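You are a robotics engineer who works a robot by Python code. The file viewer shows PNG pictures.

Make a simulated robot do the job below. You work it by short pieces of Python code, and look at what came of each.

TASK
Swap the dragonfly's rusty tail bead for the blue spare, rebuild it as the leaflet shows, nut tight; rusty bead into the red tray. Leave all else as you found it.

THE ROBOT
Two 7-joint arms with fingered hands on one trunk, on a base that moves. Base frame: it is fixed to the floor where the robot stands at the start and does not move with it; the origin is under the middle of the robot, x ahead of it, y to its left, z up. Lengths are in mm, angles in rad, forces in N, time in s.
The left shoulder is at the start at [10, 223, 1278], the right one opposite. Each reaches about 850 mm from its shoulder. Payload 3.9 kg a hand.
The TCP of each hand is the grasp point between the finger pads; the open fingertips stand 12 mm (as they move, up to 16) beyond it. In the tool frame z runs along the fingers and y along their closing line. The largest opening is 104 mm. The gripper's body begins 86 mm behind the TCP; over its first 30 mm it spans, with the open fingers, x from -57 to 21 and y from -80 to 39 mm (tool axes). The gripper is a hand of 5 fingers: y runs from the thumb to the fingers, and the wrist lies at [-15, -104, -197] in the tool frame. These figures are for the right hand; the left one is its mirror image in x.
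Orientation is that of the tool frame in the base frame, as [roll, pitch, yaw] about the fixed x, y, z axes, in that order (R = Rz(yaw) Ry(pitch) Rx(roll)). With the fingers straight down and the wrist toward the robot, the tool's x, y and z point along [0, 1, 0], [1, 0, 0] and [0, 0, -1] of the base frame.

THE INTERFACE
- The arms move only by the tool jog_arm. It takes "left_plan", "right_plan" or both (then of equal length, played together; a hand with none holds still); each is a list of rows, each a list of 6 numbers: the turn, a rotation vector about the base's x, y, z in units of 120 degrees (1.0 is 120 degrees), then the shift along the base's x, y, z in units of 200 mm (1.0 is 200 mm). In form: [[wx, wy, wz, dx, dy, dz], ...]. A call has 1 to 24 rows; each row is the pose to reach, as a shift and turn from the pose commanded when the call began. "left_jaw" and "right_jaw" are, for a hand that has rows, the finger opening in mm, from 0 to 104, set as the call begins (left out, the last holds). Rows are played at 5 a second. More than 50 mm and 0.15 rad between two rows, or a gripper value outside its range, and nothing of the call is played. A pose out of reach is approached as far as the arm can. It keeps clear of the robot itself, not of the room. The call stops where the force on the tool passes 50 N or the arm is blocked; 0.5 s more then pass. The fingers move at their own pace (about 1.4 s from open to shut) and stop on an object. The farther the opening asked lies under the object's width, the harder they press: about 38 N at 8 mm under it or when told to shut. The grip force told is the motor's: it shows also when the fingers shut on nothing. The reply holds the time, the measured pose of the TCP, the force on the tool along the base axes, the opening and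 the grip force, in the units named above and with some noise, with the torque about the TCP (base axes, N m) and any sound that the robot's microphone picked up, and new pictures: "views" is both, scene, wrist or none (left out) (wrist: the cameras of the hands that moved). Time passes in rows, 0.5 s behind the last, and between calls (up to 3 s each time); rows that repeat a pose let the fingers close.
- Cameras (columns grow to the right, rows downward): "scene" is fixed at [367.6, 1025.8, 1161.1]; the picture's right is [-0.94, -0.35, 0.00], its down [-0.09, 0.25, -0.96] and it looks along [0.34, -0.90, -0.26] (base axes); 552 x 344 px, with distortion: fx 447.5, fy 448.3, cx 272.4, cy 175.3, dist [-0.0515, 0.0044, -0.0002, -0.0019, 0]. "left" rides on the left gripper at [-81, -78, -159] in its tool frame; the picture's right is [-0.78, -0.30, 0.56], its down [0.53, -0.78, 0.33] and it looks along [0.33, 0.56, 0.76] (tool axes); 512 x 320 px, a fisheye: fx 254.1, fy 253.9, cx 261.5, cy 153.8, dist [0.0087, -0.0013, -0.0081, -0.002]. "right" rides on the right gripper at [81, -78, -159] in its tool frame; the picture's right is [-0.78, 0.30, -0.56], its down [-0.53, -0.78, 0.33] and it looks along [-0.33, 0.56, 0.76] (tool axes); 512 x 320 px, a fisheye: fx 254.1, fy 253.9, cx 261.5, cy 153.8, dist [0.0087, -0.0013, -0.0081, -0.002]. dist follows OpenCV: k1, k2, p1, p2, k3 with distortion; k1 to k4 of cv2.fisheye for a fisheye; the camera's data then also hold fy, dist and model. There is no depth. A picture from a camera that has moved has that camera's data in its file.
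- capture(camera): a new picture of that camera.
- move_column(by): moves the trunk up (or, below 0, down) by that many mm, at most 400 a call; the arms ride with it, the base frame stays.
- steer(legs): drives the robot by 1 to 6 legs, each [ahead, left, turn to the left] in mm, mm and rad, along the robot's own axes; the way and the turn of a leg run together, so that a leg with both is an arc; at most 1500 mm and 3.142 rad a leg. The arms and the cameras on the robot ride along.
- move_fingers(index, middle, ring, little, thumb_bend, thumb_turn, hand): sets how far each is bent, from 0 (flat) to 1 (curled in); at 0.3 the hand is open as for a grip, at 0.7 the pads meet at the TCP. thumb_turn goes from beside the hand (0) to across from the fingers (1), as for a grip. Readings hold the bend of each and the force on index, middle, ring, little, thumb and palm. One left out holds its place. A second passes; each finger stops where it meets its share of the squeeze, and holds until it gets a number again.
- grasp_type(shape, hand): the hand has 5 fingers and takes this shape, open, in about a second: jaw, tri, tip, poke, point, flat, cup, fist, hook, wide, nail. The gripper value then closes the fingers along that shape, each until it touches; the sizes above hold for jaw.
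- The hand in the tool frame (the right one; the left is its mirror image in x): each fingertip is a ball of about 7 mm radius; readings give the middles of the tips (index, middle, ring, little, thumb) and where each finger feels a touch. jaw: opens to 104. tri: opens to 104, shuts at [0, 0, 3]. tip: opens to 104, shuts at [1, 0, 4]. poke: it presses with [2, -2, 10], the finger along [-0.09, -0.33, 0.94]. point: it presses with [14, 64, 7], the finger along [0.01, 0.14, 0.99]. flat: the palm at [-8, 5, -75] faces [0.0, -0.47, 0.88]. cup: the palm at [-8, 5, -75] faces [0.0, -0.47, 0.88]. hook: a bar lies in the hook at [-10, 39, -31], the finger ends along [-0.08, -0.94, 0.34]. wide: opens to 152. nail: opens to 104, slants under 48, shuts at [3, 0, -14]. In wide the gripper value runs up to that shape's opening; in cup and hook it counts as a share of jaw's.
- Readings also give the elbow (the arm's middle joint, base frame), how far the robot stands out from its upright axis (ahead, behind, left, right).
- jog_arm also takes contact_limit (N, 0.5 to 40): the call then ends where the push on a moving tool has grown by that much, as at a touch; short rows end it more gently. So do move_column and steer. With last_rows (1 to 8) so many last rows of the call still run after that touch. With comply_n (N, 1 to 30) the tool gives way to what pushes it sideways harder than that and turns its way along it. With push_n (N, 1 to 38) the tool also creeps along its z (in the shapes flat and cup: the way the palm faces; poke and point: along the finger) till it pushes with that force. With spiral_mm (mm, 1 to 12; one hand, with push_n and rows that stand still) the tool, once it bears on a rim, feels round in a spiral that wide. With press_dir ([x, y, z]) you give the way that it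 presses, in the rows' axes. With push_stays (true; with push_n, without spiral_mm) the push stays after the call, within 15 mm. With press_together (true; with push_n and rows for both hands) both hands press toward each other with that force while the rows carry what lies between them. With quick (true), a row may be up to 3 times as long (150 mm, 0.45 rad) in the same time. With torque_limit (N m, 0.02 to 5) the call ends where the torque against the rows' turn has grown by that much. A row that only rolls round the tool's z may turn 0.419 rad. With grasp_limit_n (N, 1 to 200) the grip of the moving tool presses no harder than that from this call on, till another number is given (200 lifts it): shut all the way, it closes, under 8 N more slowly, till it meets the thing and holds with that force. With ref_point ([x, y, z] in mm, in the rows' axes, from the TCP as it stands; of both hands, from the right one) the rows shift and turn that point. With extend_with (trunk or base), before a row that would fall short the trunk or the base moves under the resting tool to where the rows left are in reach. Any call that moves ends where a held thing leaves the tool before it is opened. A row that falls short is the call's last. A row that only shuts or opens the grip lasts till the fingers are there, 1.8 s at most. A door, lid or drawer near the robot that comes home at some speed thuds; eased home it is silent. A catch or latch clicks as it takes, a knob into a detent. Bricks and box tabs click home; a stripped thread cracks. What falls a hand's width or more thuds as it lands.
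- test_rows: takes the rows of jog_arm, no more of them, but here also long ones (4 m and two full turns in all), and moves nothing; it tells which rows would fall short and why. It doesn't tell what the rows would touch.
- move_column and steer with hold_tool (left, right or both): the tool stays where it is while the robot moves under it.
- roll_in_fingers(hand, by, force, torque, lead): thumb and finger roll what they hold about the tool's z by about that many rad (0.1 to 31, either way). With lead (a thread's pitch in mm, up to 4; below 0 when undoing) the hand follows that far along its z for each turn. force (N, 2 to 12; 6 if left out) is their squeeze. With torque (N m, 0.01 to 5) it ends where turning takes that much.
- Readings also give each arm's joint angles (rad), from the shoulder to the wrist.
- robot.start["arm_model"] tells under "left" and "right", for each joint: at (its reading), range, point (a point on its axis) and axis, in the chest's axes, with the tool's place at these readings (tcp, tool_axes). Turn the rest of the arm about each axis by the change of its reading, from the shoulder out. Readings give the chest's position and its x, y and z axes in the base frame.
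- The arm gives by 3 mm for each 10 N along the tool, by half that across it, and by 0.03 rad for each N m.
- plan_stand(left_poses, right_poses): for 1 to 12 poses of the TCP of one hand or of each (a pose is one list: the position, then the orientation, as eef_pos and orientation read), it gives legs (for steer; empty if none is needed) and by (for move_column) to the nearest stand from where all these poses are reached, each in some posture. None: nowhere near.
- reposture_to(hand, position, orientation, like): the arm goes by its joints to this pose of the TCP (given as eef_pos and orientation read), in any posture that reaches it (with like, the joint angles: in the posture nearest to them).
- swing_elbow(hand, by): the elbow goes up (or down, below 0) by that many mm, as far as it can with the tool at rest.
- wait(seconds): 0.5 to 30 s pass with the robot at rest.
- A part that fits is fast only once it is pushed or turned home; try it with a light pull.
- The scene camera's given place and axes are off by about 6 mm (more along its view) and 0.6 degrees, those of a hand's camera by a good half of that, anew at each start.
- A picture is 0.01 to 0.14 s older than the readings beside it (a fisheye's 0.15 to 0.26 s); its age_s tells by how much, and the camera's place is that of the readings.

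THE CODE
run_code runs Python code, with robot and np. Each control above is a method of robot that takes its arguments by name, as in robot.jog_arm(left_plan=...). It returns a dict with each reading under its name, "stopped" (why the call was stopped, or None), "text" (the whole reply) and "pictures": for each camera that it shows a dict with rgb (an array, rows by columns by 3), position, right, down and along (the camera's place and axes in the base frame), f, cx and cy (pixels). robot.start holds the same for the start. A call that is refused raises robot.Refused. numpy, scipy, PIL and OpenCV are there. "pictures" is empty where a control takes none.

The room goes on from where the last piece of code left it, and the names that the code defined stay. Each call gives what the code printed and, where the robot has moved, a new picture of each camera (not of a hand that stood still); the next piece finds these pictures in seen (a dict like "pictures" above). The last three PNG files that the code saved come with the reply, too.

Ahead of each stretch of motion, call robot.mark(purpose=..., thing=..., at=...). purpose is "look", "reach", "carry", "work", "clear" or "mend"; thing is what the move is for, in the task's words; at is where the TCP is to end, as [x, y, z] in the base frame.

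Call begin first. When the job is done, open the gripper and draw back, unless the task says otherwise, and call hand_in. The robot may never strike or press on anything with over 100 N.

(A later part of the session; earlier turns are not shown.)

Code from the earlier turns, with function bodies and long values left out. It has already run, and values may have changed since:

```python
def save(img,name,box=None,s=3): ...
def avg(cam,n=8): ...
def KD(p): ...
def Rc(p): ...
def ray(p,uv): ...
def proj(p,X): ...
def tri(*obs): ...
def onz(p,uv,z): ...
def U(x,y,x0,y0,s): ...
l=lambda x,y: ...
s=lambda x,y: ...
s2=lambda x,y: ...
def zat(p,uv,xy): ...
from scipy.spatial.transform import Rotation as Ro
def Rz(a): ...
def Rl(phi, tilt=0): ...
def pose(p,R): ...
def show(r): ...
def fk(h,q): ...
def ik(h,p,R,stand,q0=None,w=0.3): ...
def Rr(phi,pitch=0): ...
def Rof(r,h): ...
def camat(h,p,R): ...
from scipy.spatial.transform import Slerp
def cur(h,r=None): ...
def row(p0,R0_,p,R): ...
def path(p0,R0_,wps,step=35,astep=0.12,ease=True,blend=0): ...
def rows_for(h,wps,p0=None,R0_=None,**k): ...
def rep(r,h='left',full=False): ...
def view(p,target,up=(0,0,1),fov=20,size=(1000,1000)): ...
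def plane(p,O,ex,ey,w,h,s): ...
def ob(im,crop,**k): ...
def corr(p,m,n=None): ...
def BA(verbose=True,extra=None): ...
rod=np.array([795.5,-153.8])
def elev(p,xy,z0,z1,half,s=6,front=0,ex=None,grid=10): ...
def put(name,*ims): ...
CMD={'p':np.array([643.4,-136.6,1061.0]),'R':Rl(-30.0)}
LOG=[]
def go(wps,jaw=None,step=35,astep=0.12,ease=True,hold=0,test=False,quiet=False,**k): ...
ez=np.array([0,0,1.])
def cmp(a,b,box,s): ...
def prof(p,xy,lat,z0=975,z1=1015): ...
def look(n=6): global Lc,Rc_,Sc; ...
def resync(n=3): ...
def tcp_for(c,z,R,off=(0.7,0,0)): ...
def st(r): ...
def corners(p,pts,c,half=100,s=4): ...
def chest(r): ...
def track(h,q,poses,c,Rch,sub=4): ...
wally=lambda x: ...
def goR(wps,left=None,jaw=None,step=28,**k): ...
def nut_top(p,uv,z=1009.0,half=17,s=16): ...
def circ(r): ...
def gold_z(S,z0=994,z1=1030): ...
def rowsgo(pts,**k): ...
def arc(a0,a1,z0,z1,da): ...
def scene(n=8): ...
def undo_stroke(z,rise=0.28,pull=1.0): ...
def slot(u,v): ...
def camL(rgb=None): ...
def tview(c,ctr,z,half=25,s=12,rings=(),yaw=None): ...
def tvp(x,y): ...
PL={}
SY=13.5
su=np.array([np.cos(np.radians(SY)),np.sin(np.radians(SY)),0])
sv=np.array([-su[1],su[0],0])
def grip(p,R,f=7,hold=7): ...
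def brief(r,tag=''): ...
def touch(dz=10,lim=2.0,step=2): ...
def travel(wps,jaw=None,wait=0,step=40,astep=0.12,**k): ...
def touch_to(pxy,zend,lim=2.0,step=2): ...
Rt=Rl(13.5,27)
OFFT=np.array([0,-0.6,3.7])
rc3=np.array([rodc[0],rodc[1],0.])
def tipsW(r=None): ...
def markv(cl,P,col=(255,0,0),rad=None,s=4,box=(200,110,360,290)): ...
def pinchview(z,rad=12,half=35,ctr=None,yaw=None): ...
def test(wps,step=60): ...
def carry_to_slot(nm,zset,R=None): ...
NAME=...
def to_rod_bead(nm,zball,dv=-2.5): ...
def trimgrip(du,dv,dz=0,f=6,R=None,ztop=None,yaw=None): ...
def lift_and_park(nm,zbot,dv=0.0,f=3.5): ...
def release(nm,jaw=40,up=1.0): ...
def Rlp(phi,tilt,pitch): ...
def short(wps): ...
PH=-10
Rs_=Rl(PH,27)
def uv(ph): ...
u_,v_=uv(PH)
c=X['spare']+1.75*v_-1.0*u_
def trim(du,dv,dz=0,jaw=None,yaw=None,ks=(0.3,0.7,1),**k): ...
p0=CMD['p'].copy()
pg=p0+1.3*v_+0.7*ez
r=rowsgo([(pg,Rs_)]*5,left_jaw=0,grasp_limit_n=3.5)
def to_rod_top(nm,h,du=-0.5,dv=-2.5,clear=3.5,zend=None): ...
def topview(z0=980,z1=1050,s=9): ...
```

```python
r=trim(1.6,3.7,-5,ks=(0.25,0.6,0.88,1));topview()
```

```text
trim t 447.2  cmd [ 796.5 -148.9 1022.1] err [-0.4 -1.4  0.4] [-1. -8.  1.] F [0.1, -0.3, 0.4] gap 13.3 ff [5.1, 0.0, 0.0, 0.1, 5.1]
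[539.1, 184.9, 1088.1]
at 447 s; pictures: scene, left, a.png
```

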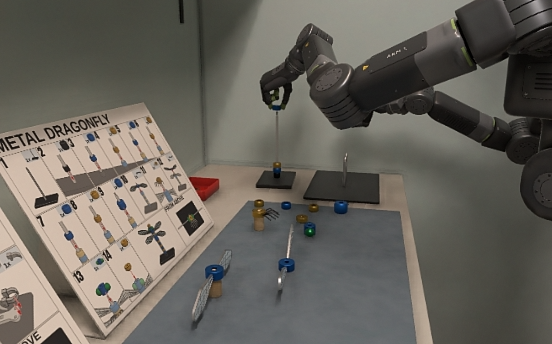

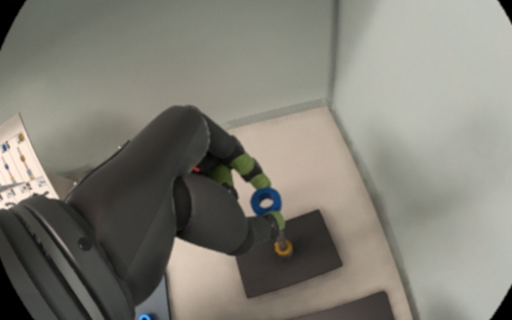

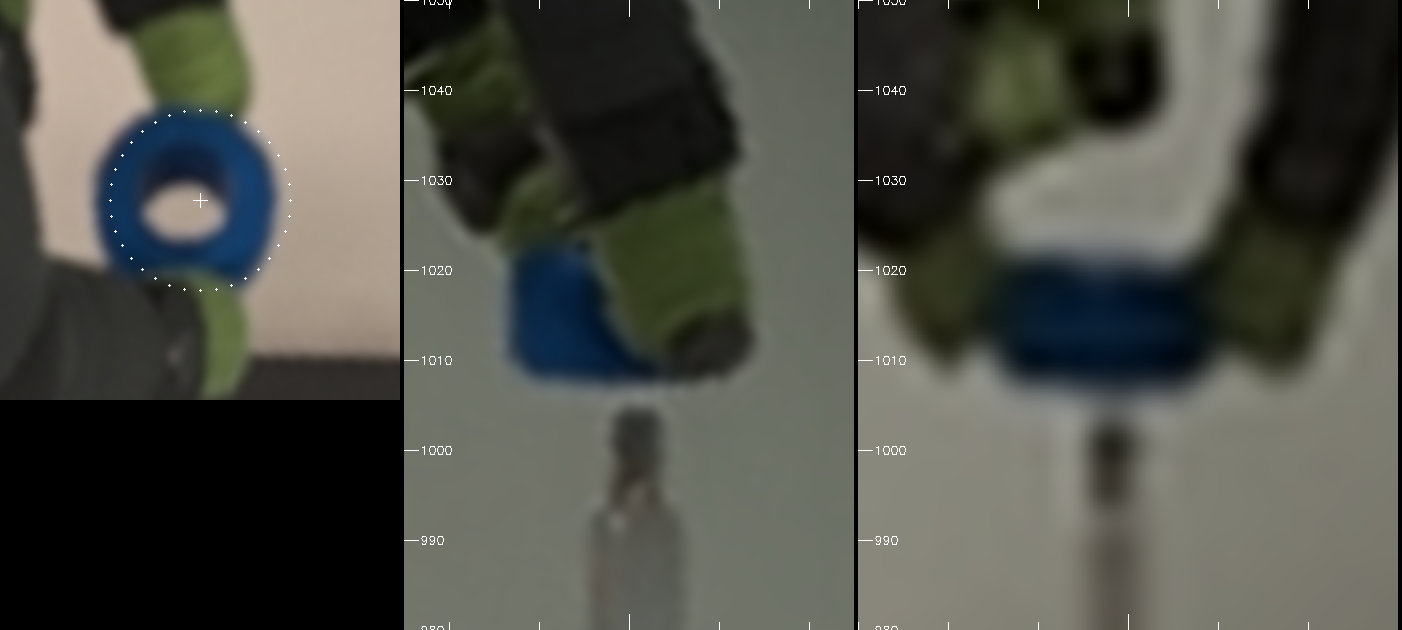

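```python
def thread(dx,dy,depth=24,lim=2.2):
    p0=CMD['p'].copy();R=CMD['R'].copy();pg=p0+[dx,dy,0]
    pts=[(p0+0.5*(pg-p0)-0.3*ez,R),(pg-1.2*ez,R)]+[(pg-z*ez,R) for z in np.arange(3.5,depth+0.1,2.9)]
    r=rowsgo(pts,contact_limit=lim)
    if r['stopped']:
        e=LOG[-2][2];CMD['p']=np.array([pg[0],pg[1],r['left_eef_pos'][2]-e[2]]);CMD['R']=R
    brief(r,'thread');st(r);look(6);topview(960,1030);return r
r=thread(0.3,-1.5)
```

```text
thread t 449.7  cmd [ 796.8 -150.4  998.3] err [ 0.1 -1.   0.2] [-1. -8.  1.] F [-0.3, -0.2, 0.4] gap 13.8 ff [5.0, 0.0, 0.0, 0.0, 5.3]
   M [0.0, 0.0, 0.03] tips [[-1.1, 14.8, 4.4], [9.6, -4.7, -54.0], [-1.4, -16.6, 3.6]] touch [[1.0, 11.2, 4.1], None, None, None, [-1.1, -11.6, 3.6]]
at 450 s; pictures: scene, left, a.png
```

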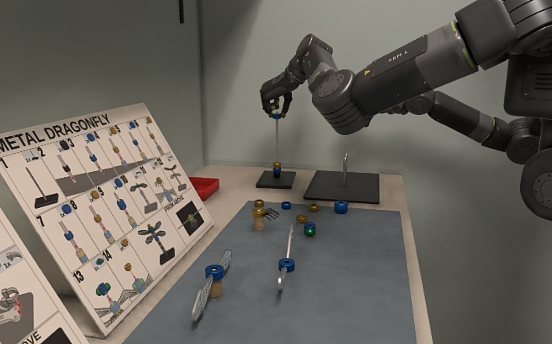

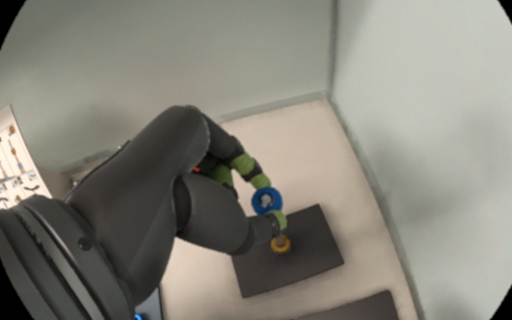

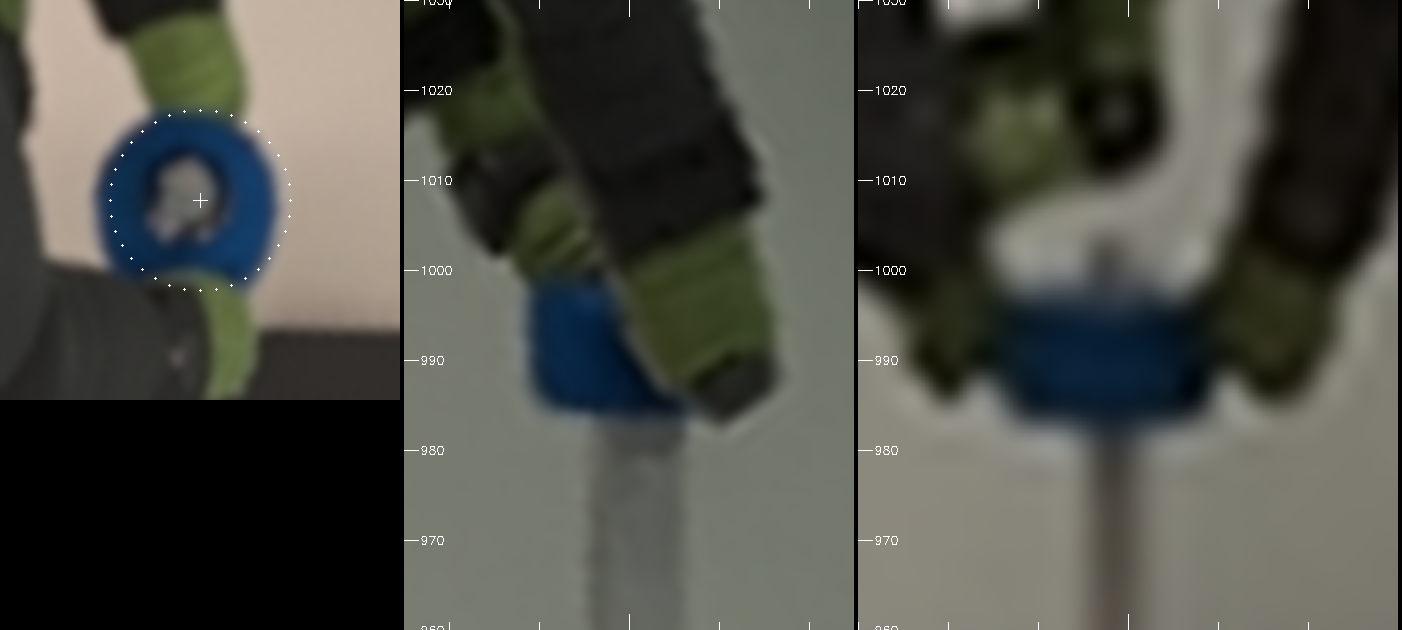

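```python
def slide_down(xy,zseat,step=20):
    R=CMD['R'].copy();q=np.array([xy[0],xy[1],zseat])
    r=travel([(q+[0,0,16],R,step),(q+[0,0,5],R,10)]);st(r)
    assert not r['stopped']
    r=touch_to(q,zseat-4,lim=1.7,step=1.8);st(r);look(6)
    put('a.png',pinchview(zseat-0.5,11.5),elev(Rc_,rod,zseat-55,zseat+45,30,6),elev(Sc,rod,zseat-55,zseat+45,40,6))
    return r
r=slide_down((796.2,-151.7),871.4)
```

```text
go t 451.7  cmd [ 796.2 -151.7  876.4] err [-0.6 -0.8  0.1] [-1. -8.  1.] F [-0.6, 0.1, -0.8] gap 13.9 ff [5.2, 0.0, 0.0, 0.0, 5.1]
    elbow [507.5, 180.1, 1033.1] [0.883, 0.295, -0.819, 1.134, 0.183, -1.103, 1.574]
   M [0.01, 0.0, 0.0] tips [[-1.1, 14.8, 4.4], [9.6, -4.7, -54.0], [-1.4, -16.6, 3.6]] touch [[-0.5, 11.5, 4.2], None, None, None, [-0.9, -11.0, 3.9]]
touch t 453.3 stopped in row 5 (left hand): the force on the tool changed by as much as was asked; the commanded pose now lies on the row's line, as far along as the tool got cmd [ 796.2 -151.7  871.1] err [0. 0. 0.] [0. 0. 0.] F [-0.3, 0.5, 1.0] gap 14.4 ff [5.1, 0.0, 0.0, 0.0, 4.9]
    meas [794.7, -153.1, 871.3]
   M [0.02, 0.01, -0.01] tips [[-1.1, 14.8, 4.4], [9.6, -4.7, -54.0], [0.1, -17.3, 3.0]] touch [[-0.2, 11.7, 4.0], None, None, None, [0.2, -10.8, 3.5]]
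at 453 s; pictures: scene, left, a.png
```

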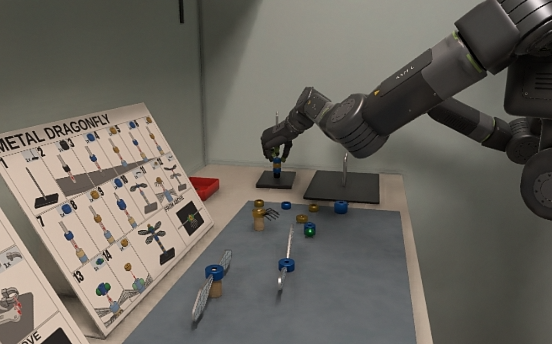

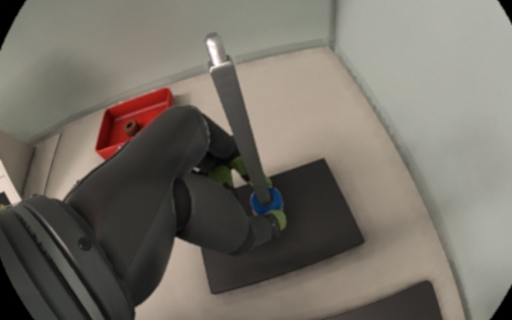

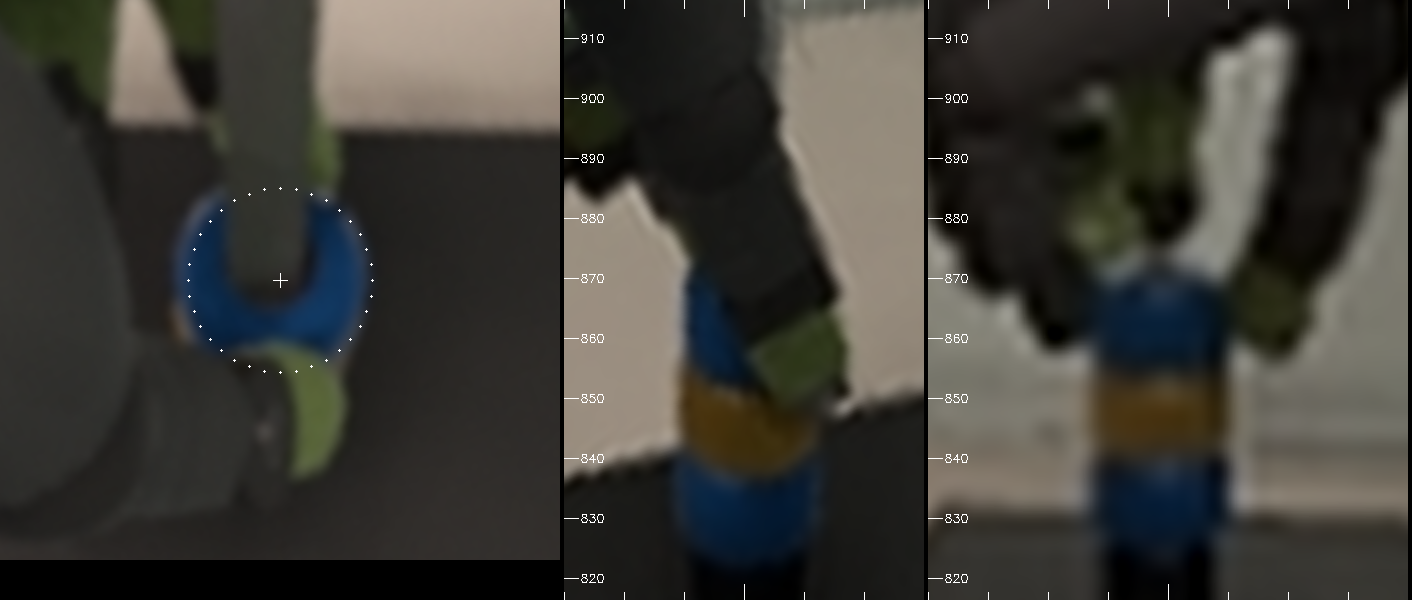

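```python
def leave_rod_to(nm_prev,nm,zc,dv=0.0,du=0.0,jaw=44,rad=11.5,ztop=820.8):
    p0=CMD['p'].copy();R=CMD['R'].copy()
    robot.mark(purpose='clear',thing=NAME[nm_prev],at=[float(x) for x in p0+60*sv])
    r=rowsgo([(p0,R)],left_jaw=jaw);brief(r,'open')
    q=PL[nm]['p']+dv*sv+du*su;q[2]=zc;zt=Rt[:,2]
    robot.mark(purpose='reach',thing=NAME[nm],at=[float(x) for x in q])
    a=p0+55*sv+[0,0,4]
    r=travel([(p0+18*sv+[0,0,1],Rt,14),(a,Rt,30),(q+[0,0,62]-8*sv+0.12*(a-q)*[1,1,0],Rt,44),(q+[0,0,34]+5*sv,Rt,28),(q-8*zt,Rt,13),(q,Rt,4)]);st(r)
    look(6)
    put('a.png',pinchview(ztop,rad),elev(Sc,q[:2],790,860,45,7),elev(Rc_,rod,800,1020,40,2.5))
leave_rod_to('spare','g2',823,dv=-1.0)
```

```text
open t 454.7  cmd [ 796.2 -151.7  871.1] err [-1.9 -0.9 -0.3] [-3. -9.  2.] F [0.1, -0.1, -0.2] gap 43.7 ff [0.1, 0.1, 0.1, 0.1, 0.0]
go t 458.4  cmd [753.8  85.8 823. ] err [-1.1 -1.2  0.1] [-7. -4.  4.] F [-0.6, -0.4, -0.2] gap 44.7 ff [0.0, 0.1, 0.0, 0.0, 0.0]
    elbow [451.1, 404.6, 1029.4] [0.37, 0.885, -0.637, 1.679, 0.318, -0.927, 1.63]
   M [-0.01, 0.0, -0.02] tips [[0.0, 28.7, 4.3], [8.9, -3.6, -47.9], [-0.2, -30.2, 3.0]] touch None
at 458 s; pictures: scene, left, a.png
```

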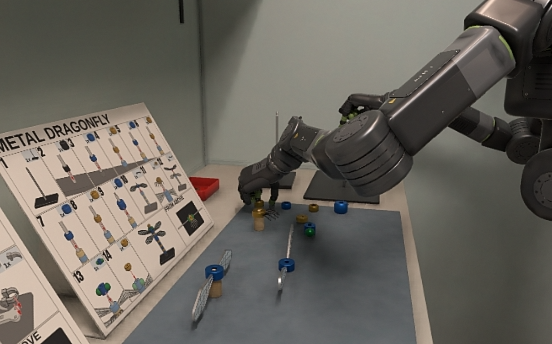

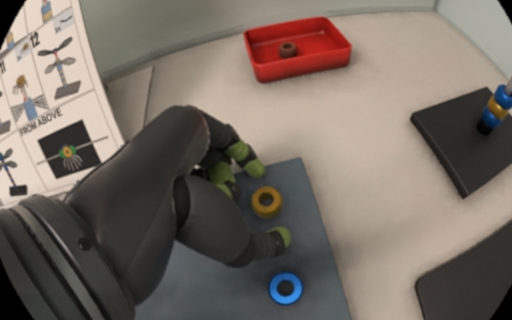

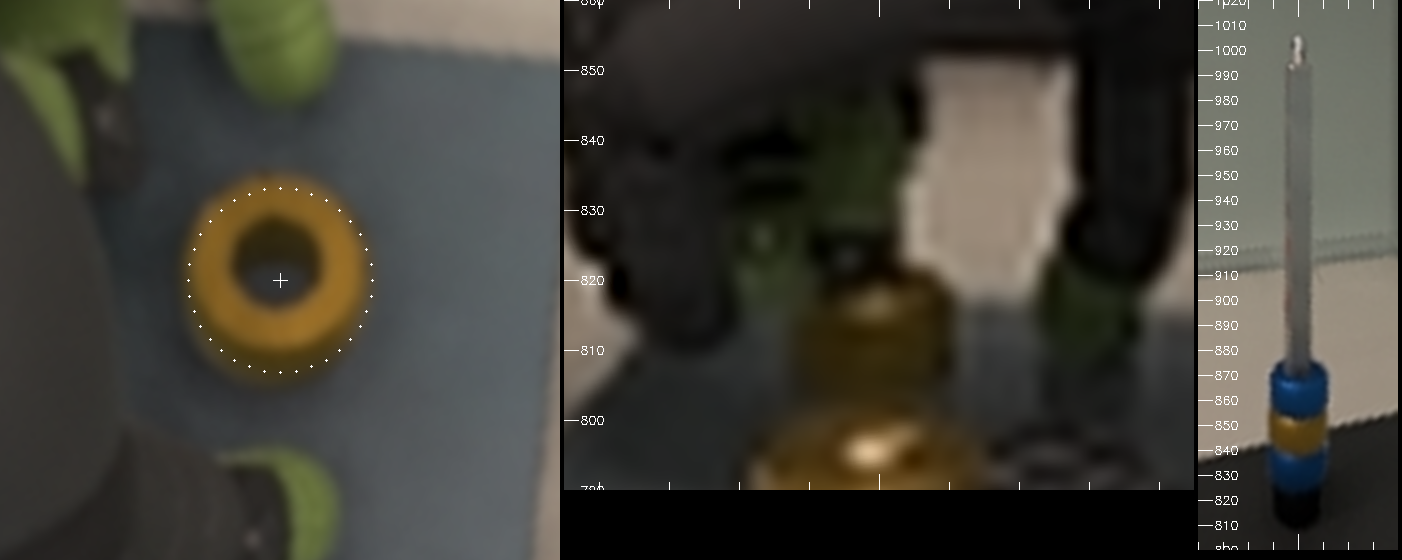

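```python
def matgrip(du,dv,dz,rad=11.5,ztop=820.8,f=3.5):
    p0=CMD['p'].copy();pg=p0+du*su+dv*sv+dz*ez
    r=rowsgo([(p0+(pg-p0)*k,Rt) for k in (0.5,1,1,1,1)],left_jaw=0,grasp_limit_n=f);brief(r,'grip');st(r);look(6)
    put('a.png',pinchview(ztop,rad),elev(Sc,pg[:2],790,860,45,7))
matgrip(1.0,0.3,-1.0)
```

```text
grip t 460.6  cmd [754.7  86.3 822. ] err [-1.1 -1.6  0.4] [-7. -4.  4.] F [-0.1, -0.1, 0.7] gap 17.8 ff [3.5, 0.0, 0.0, 0.1, 3.6]
   M [-0.01, 0.01, 0.02] tips [[0.2, 17.4, 4.4], [9.1, -2.8, -53.9], [-0.2, -16.9, 3.3]] touch [[0.4, 11.5, 3.1], None, None, None, [1.1, -11.1, 3.5]]
at 461 s; pictures: scene, left, a.png
```

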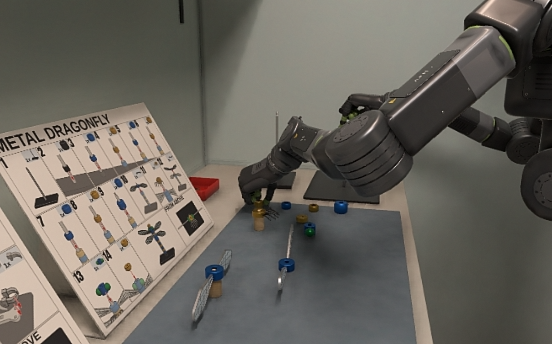

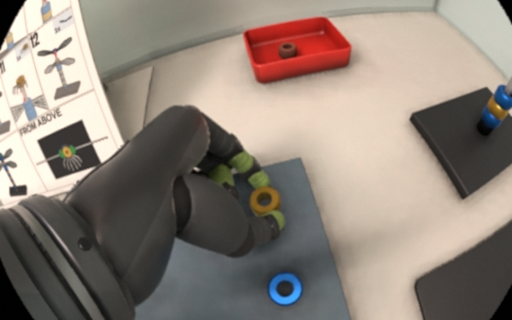

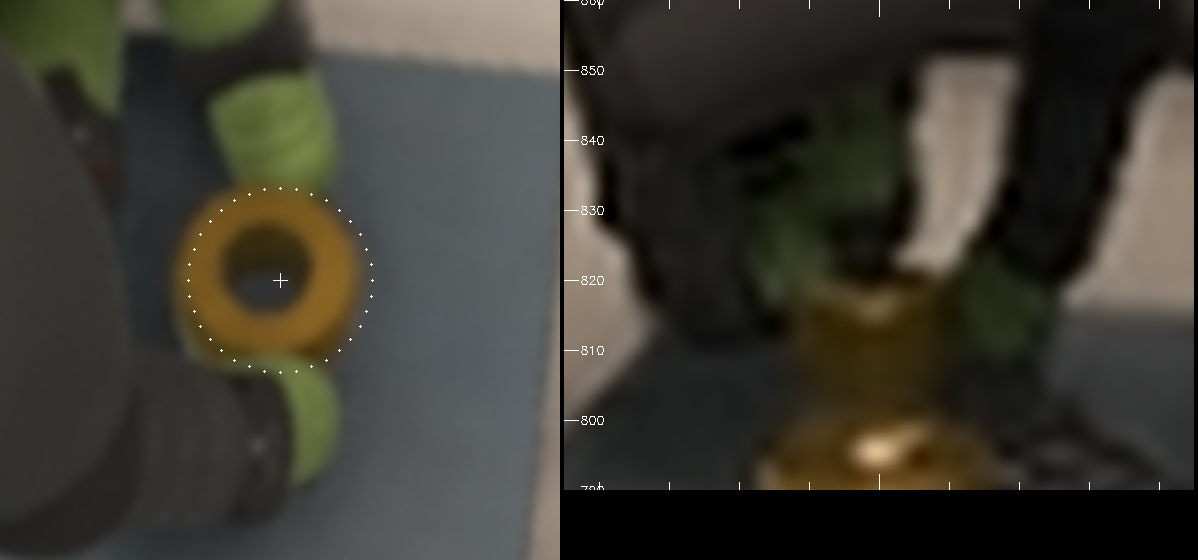

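```python
to_rod_top('g2',15.6,du=1.0,dv=-0.7,clear=0,zend=886.5)
```

```text
go t 463.9  cmd [ 796.9 -150.8 1024.8] err [-0.4 -2.   0.9] [-6. -2.  2.] F [0.0, 0.8, 0.2] gap 17.2 ff [3.5, 0.1, 0.1, 0.1, 3.5]
    elbow [539.4, 176.3, 1088.7] [1.077, 0.33, -0.759, 1.304, 0.326, -1.412, 1.482]
   M [0.0, 0.0, 0.01] tips [[0.2, 17.4, 4.4], [9.1, -2.8, -53.9], [-0.2, -16.9, 3.3]] touch [[1.7, 12.8, 3.7], None, None, None, [1.2, -11.1, 3.8]]
at 464 s; pictures: scene, left, a.png
```

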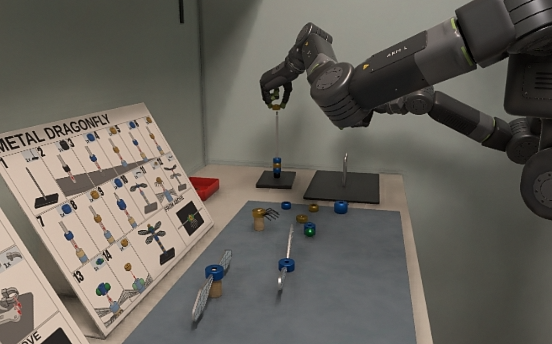

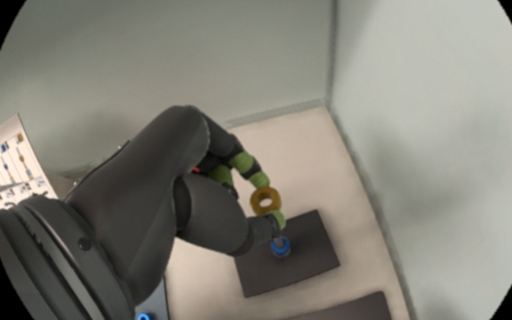

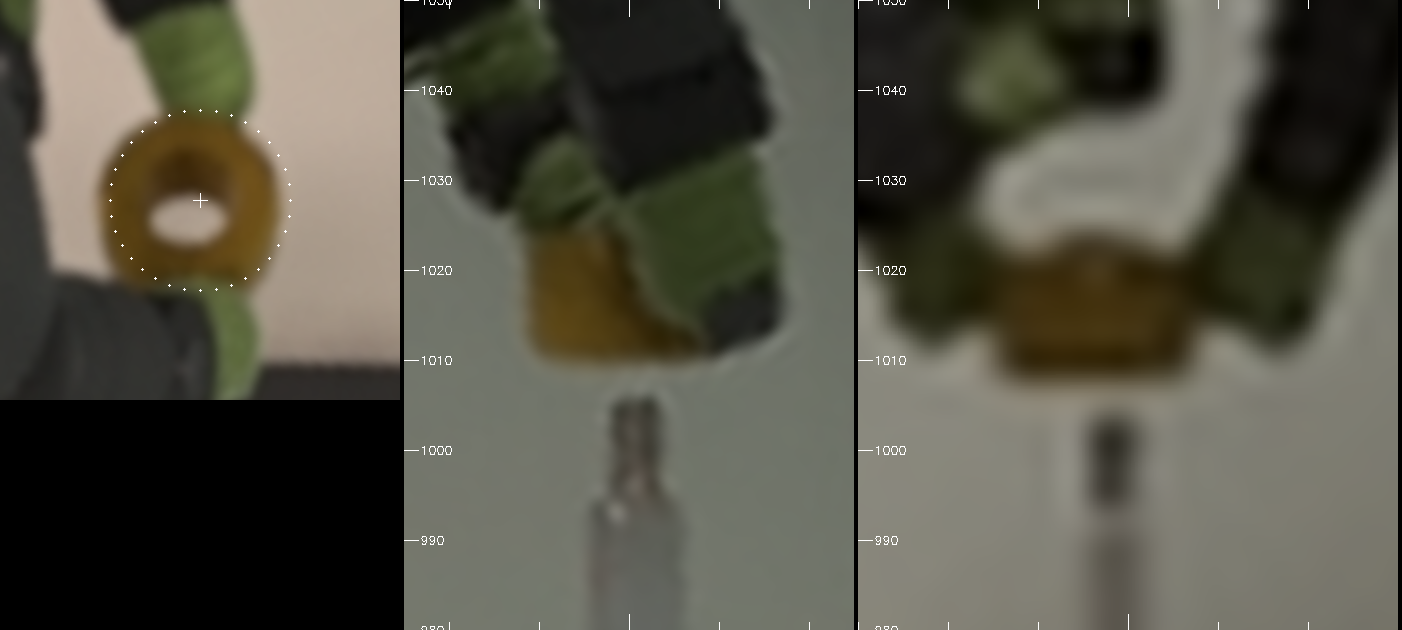

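```python
r=thread(-1.2,-0.6,depth=24)
```

```text
thread t 466.5  cmd [ 795.7 -151.4 1001. ] err [-0.8 -2.4  0.1] [-8. -3.  4.] F [-0.1, -0.3, -0.1] gap 17.2 ff [3.5, 0.1, 0.1, 0.0, 3.6]
   M [-0.05, 0.02, 0.03] tips [[0.2, 17.4, 4.4], [9.1, -2.8, -53.9], [-0.2, -16.9, 3.3]] touch [[0.4, 12.6, 4.1], None, None, None, [0.9, -10.8, 2.4]]
at 466 s; pictures: scene, left, a.png
```

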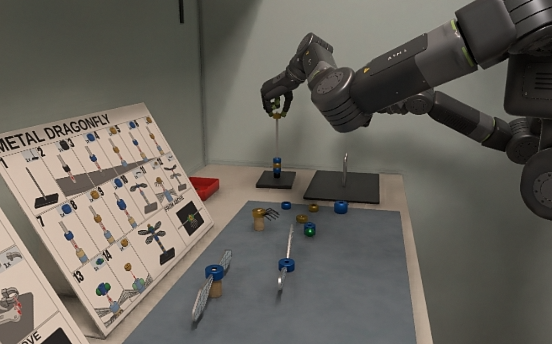

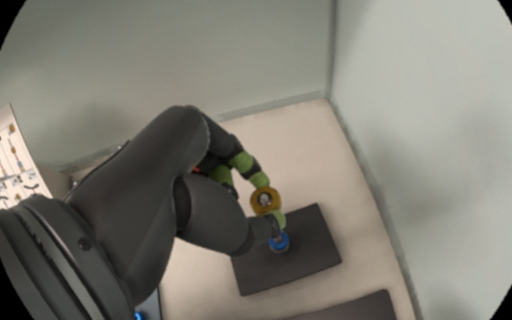

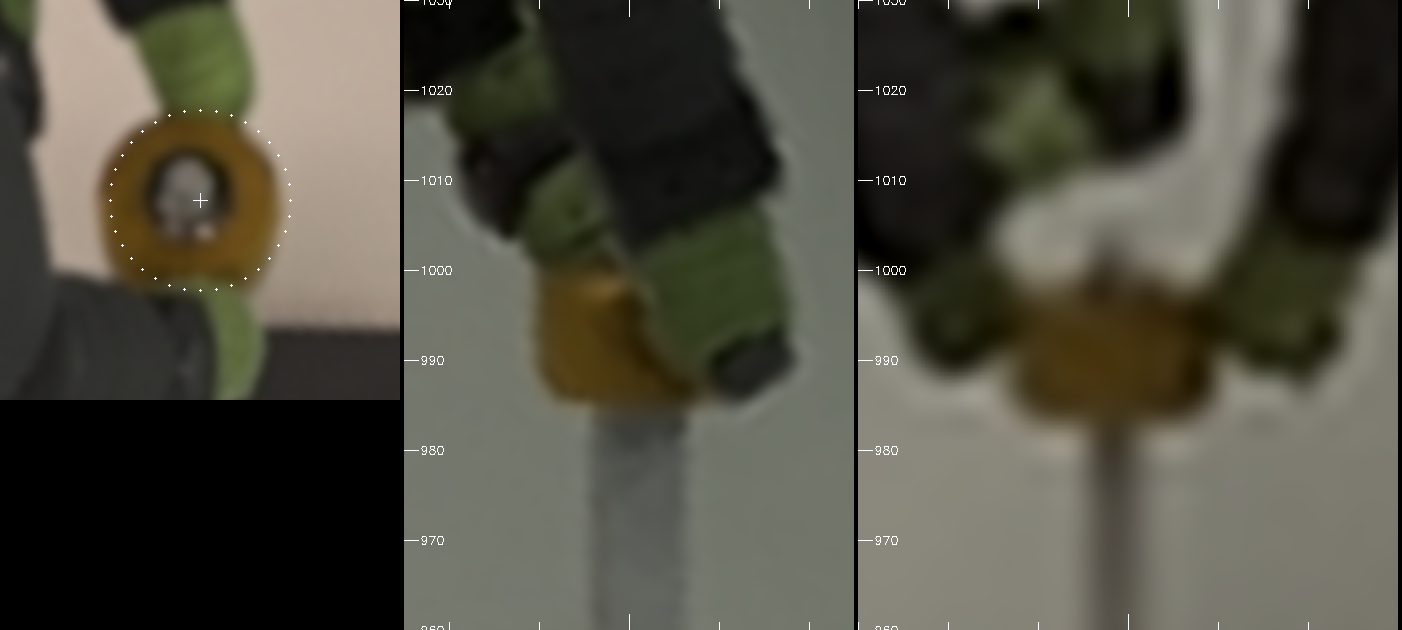

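```python
r=slide_down((795.6,-151.6),887.3)
```

```text
go t 468.4  cmd [ 795.6 -151.6  892.3] err [-0.7 -0.8 -1.3] [-6. -4.  3.] F [0.2, -0.5, 0.2] gap 16.8 ff [3.6, 0.0, 0.0, 0.0, 3.4]
    elbow [513.7, 184.2, 1039.2] [0.909, 0.312, -0.841, 1.162, 0.22, -1.136, 1.587]
   M [-0.02, 0.01, 0.0] tips [[0.2, 17.4, 4.4], [9.1, -2.8, -53.9], [-0.2, -16.9, 3.3]] touch [[0.8, 12.7, 4.1], None, None, None, [1.0, -11.7, 2.7]]
touch t 470.0 stopped in row 5 (left hand): the force on the tool changed by as much as was asked; the commanded pose now lies on the row's line, as far along as the tool got cmd [ 795.6 -151.6  885.5] err [0. 0. 0.] [0. 0. 0.] F [-1.2, 0.4, -0.7] gap 16.8 ff [3.5, 0.1, 0.0, 0.0, 3.4]
    meas [794.7, -152.5, 884.9]
   M [-0.04, -0.03, 0.0] tips [[0.2, 17.4, 4.4], [9.1, -2.8, -53.9], [-0.2, -16.9, 3.3]] touch [[0.7, 11.8, 4.3], None, None, None, [0.8, -11.5, 3.2]]
at 470 s; pictures: scene, left, a.png
```

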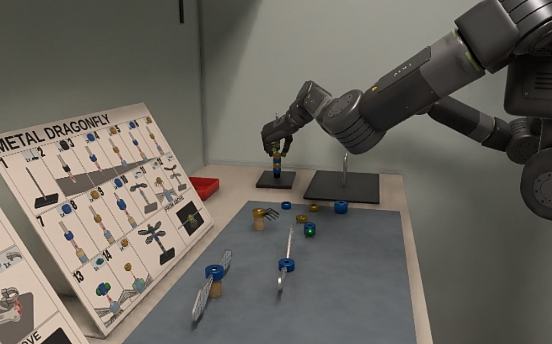

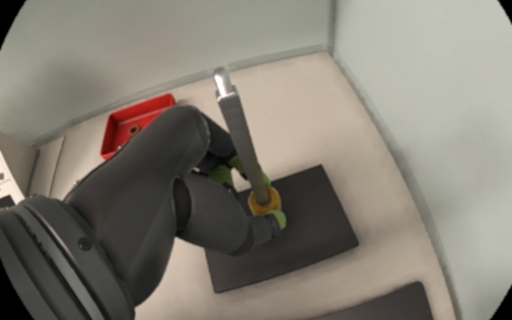

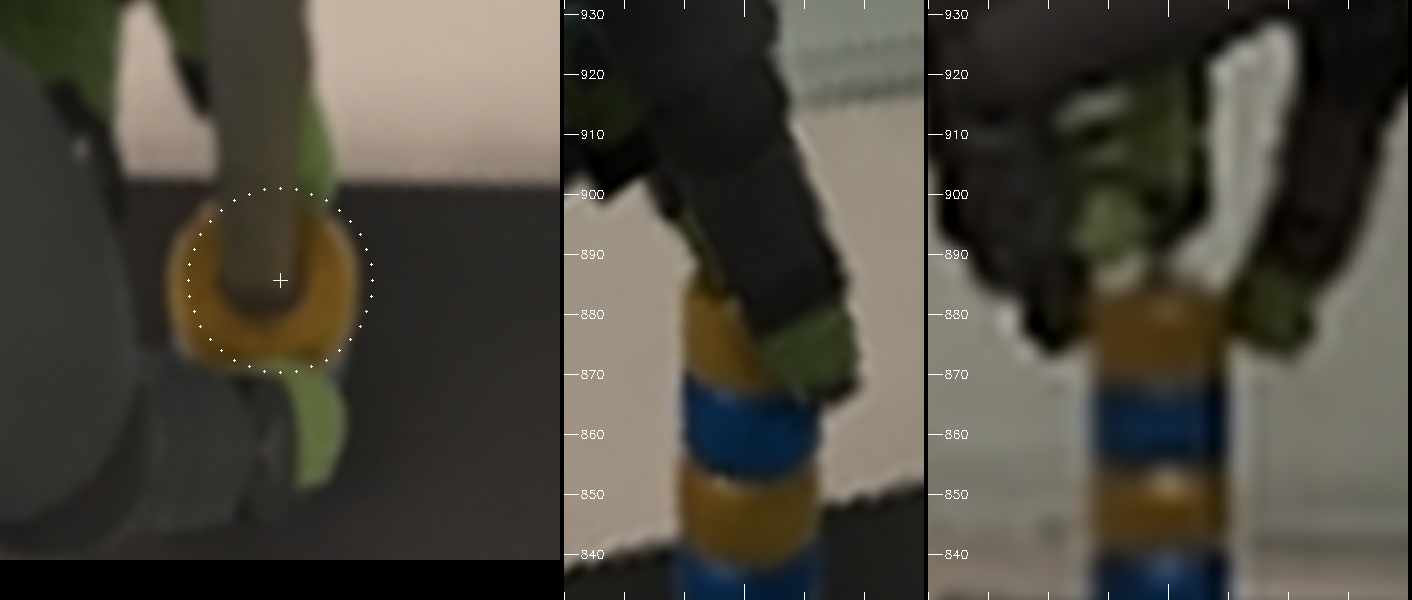

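```python
leave_rod_to('g2','b2',821.8,dv=1.0)
```

```text
open t 471.6  cmd [ 795.6 -151.6  885.5] err [-0.4 -1.2 -0.3] [-6. -2.  3.] F [-0.4, 0.8, -0.3] gap 41.9 ff [0.0, 0.0, 0.0, 0.0, 0.0]
go t 474.8  cmd [689.1  77.9 821.8] err [-0.2 -0.9  1. ] [-8. -3.  3.] F [1.0, 0.2, -0.9] gap 41.9 ff [0.0, 0.0, 0.0, 0.0, 0.0]
    elbow [435.4, 424.3, 1034.5] [0.278, 0.937, -0.698, 1.895, 0.185, -1.028, 1.826]
   M [0.0, -0.01, -0.02] tips [[-0.3, 28.8, 5.5], [9.1, -3.8, -47.4], [0.0, -30.2, 3.3]] touch None
at 475 s; pictures: scene, left, a.png
```

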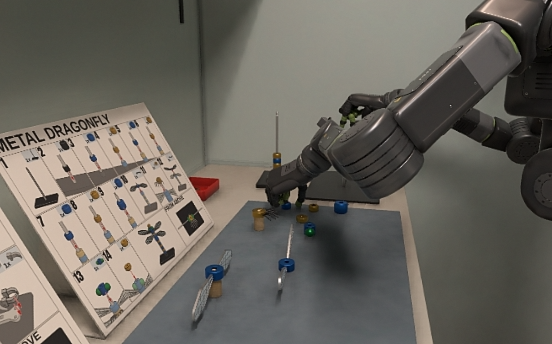

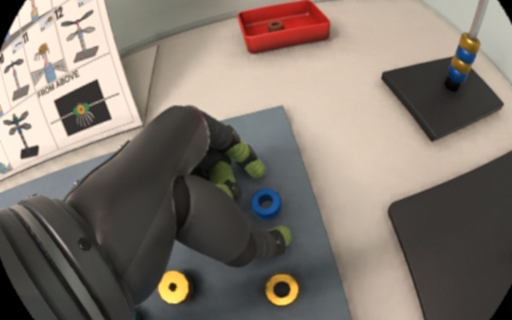

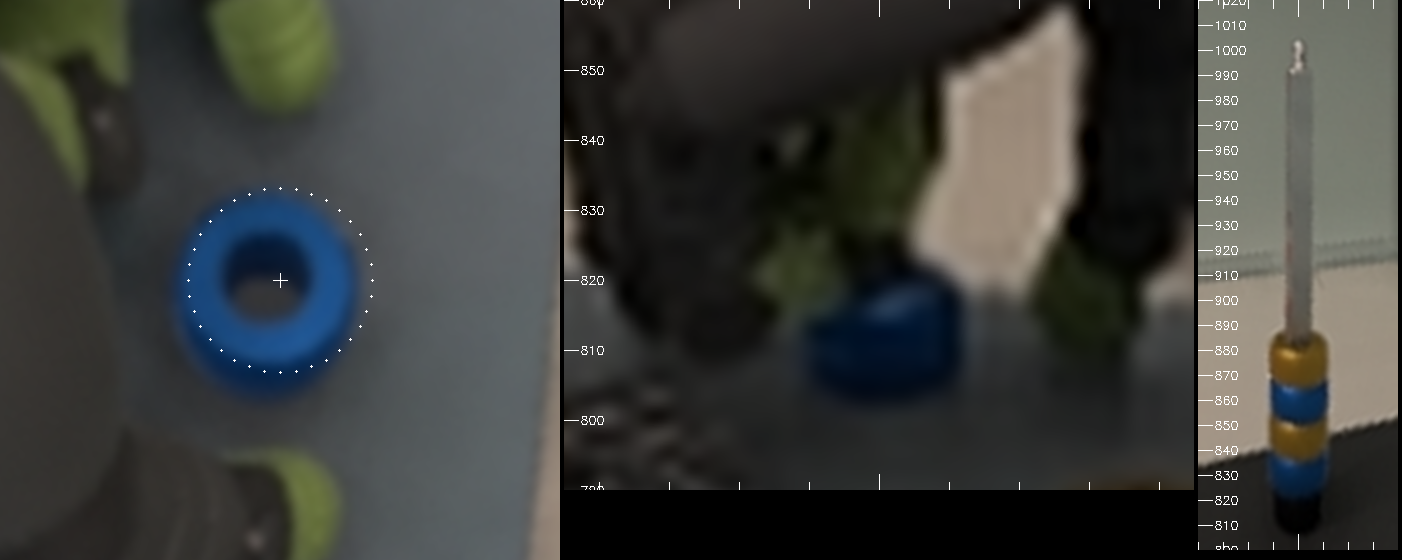

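```python
matgrip(-0.3,1.6,-1.7)
```

```text
grip t 476.3  cmd [688.4  79.4 820.1] err [-1.6 -1.  -0.2] [-8. -3.  3.] F [0.1, -0.5, -0.7] gap 16.6 ff [3.1, 0.0, 0.0, 0.0, 3.3]
   M [-0.02, 0.0, -0.01] tips [[-1.6, 15.2, 5.6], [8.3, -2.5, -50.8], [0.0, -20.6, 3.1]] touch [[-0.3, 9.7, 3.9], None, None, None, [-1.5, -14.0, 4.3]]
at 476 s; pictures: scene, left, a.png
```

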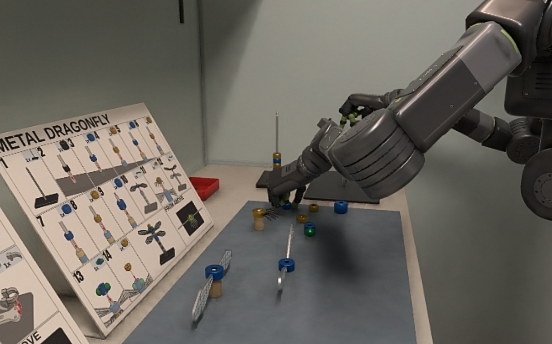

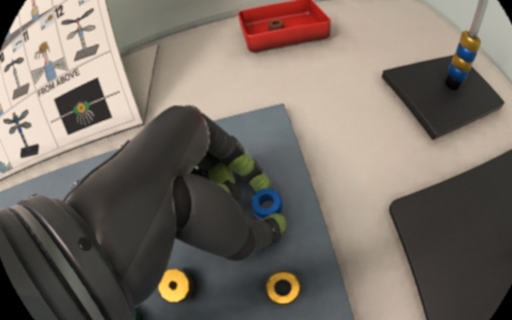

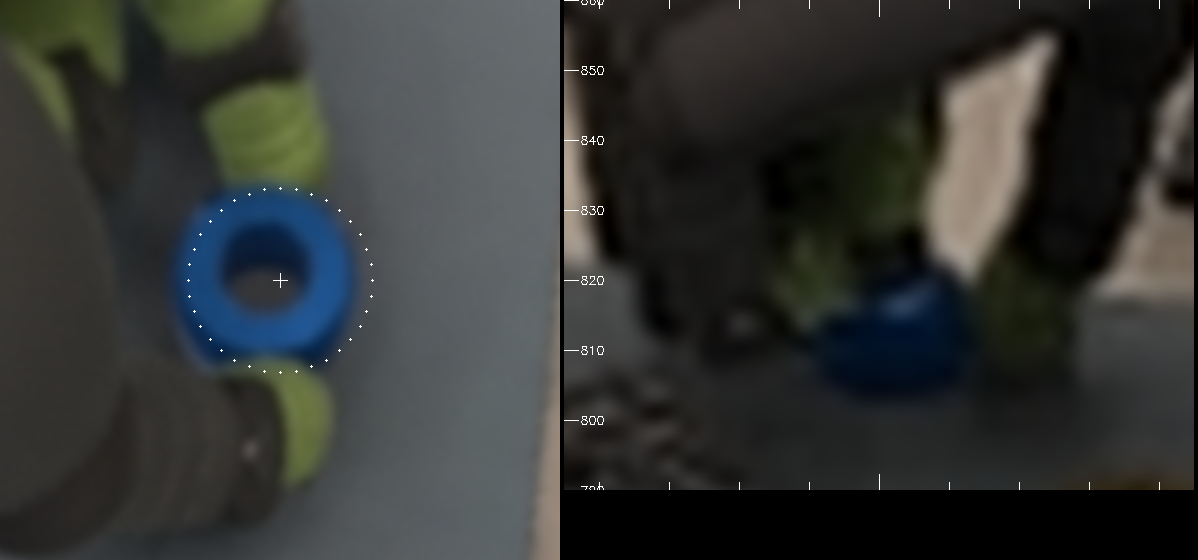

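```python
to_rod_top('b2',13.3,du=1.8,dv=-0.2,clear=0,zend=898.5)
```

```text
go t 479.6  cmd [ 797.6 -150.1 1022.5] err [-0.2  0.4 -0.5] [-6. -3.  2.] F [-0.9, 0.8, -0.9] gap 17.9 ff [3.4, 0.0, 0.1, 0.0, 3.6]
    elbow [541.5, 182.9, 1088.7] [1.08, 0.342, -0.78, 1.306, 0.34, -1.401, 1.496]
   M [-0.01, 0.0, -0.01] tips [[0.4, 14.9, 3.4], [8.0, -3.9, -52.6], [0.0, -20.6, 3.1]] touch [[0.7, 9.7, 3.6], None, None, None, [-1.4, -13.1, 2.7]]
at 480 s; pictures: scene, left, a.png
```

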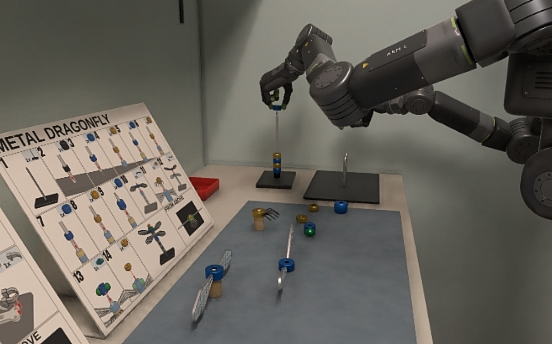

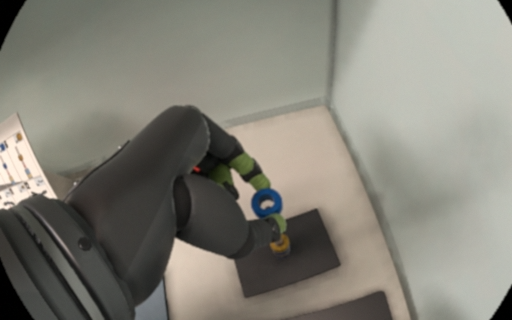

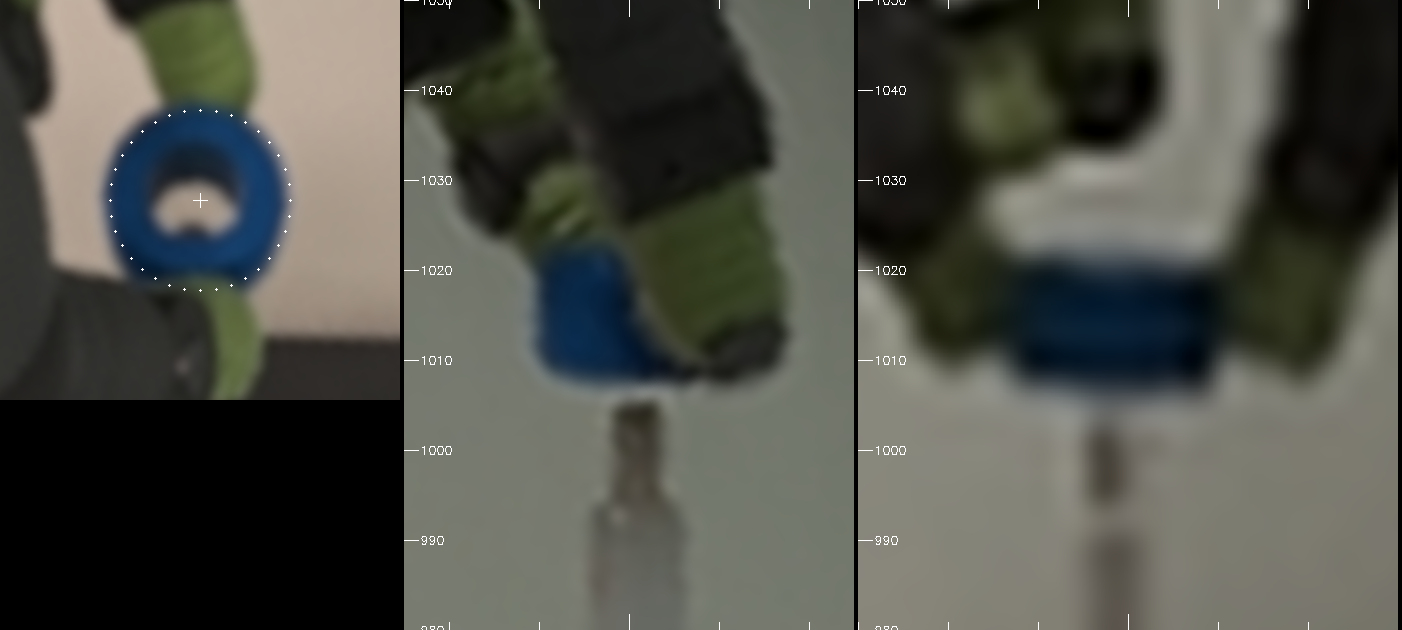

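```python
r=thread(0.3,0.2,depth=22)
if not r['stopped'] and r['left_finger forces'][0]>2:
    r=slide_down((797.6,-150.3),898.6)
```

```text
thread t 482.0  cmd [ 797.9 -149.9 1001.6] err [-0.8 -1.5  0. ] [-6. -5.  2.] F [0.6, 0.8, -0.4] gap 20.5 ff [3.2, 0.1, 0.1, 0.0, 3.3]
   M [-0.01, 0.0, 0.01] tips [[0.2, 13.3, 4.1], [8.0, -3.9, -52.6], [-0.5, -19.5, 1.6]] touch [[1.1, 10.3, 2.4], None, None, None, [-1.4, -13.5, 2.7]]
go t 483.6  cmd [ 797.6 -150.3  903.6] err [-2.3 -1.1  0.7] [-6. -3.  2.] F [0.4, 0.3, -0.1] gap 20.5 ff [3.3, 0.0, 0.0, 0.0, 3.1]
    elbow [514.8, 184.2, 1045.5] [0.922, 0.318, -0.833, 1.18, 0.232, -1.159, 1.573]
   M [0.01, 0.0, -0.02] tips [[0.1, 15.3, 3.9], [8.0, -3.9, -52.6], [-0.5, -19.5, 1.6]] touch [[0.9, 10.0, 3.1], None, None, None, [-0.3, -12.7, 3.1]]
touch t 485.3 stopped in row 5 (left hand): the force on the tool changed by as much as was asked; the commanded pose now lies on the row's line, as far along as the tool got cmd [ 797.6 -150.3  896.5] err [0. 0. 0.] [0. 0. 0.] F [-0.3, 0.5, 1.0] gap 20.9 ff [3.1, 0.1, 0.0, 0.1, 3.6]
    meas [797.9, -152.3, 896.8]
   M [0.04, 0.03, 0.03] tips [[0.3, 13.8, 3.6], [8.0, -3.9, -52.6], [-1.1, -20.0, 2.0]] touch [[1.0, 9.4, 2.4], None, None, None, [-1.2, -13.5, 2.9]]
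at 485 s; pictures: scene, left, a.png
```

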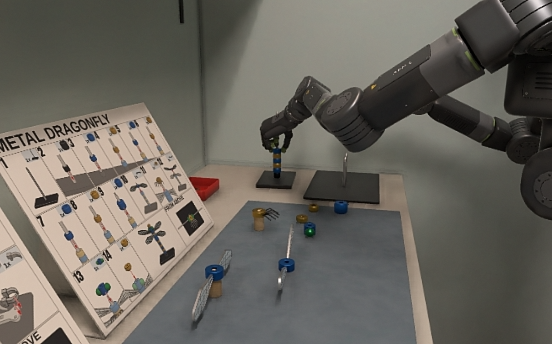

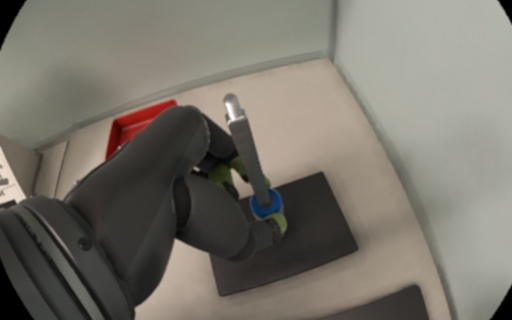

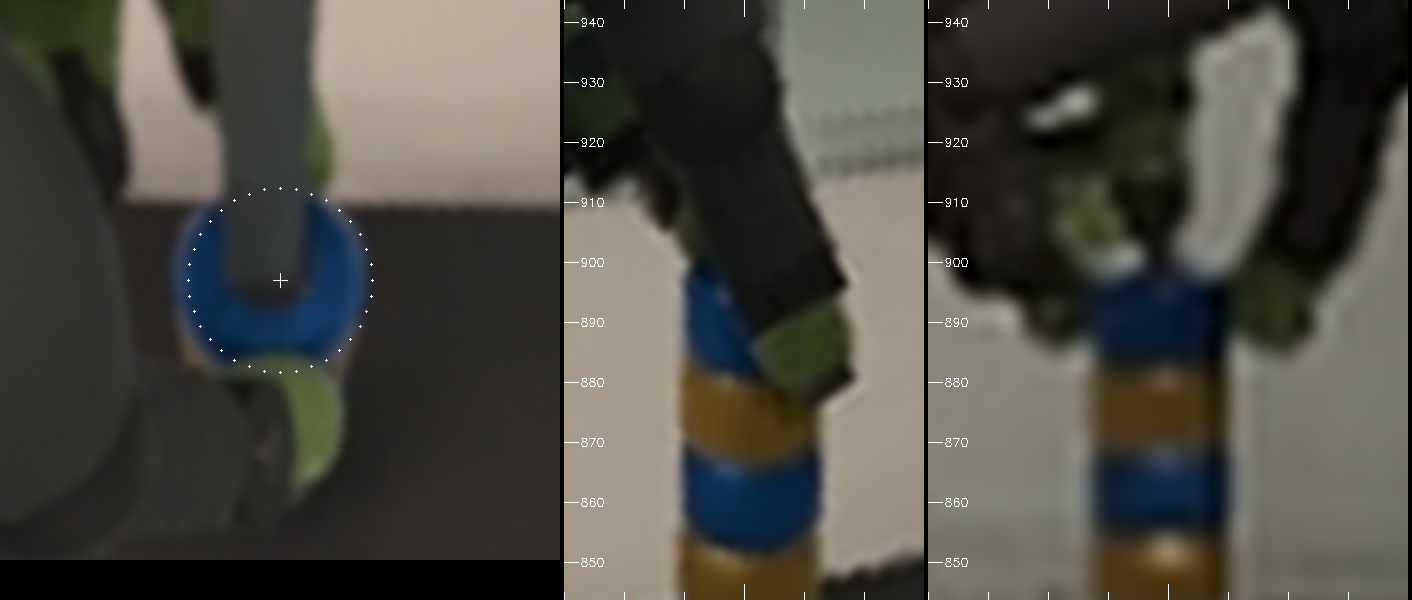

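```python
leave_rod_to('b2','g3',821.2,dv=7.0,du=-1.0)
```

```text
open t 487.1  cmd [ 797.6 -150.3  896.5] err [ 0.1 -1.6 -0.1] [-6. -5.  2.] F [-0.9, 0.3, -0.2] gap 44.0 ff [0.1, 0.0, 0.1, 0.0, 0.1]
go t 490.3  cmd [622.5  73.7 821.2] err [-3.1 -0.2 -0.2] [-7. -4.  4.] F [-0.3, 0.4, 0.1] gap 44.0 ff [0.1, 0.1, 0.1, 0.1, 0.1]
    elbow [413.8, 439.0, 1029.0] [0.157, 0.948, -0.721, 2.087, 0.044, -1.147, 1.95]
   M [-0.01, -0.03, 0.04] tips [[0.6, 29.4, 3.7], [8.2, -3.1, -46.9], [-0.2, -30.3, 2.4]] touch None
at 490 s; pictures: scene, left, a.png
```

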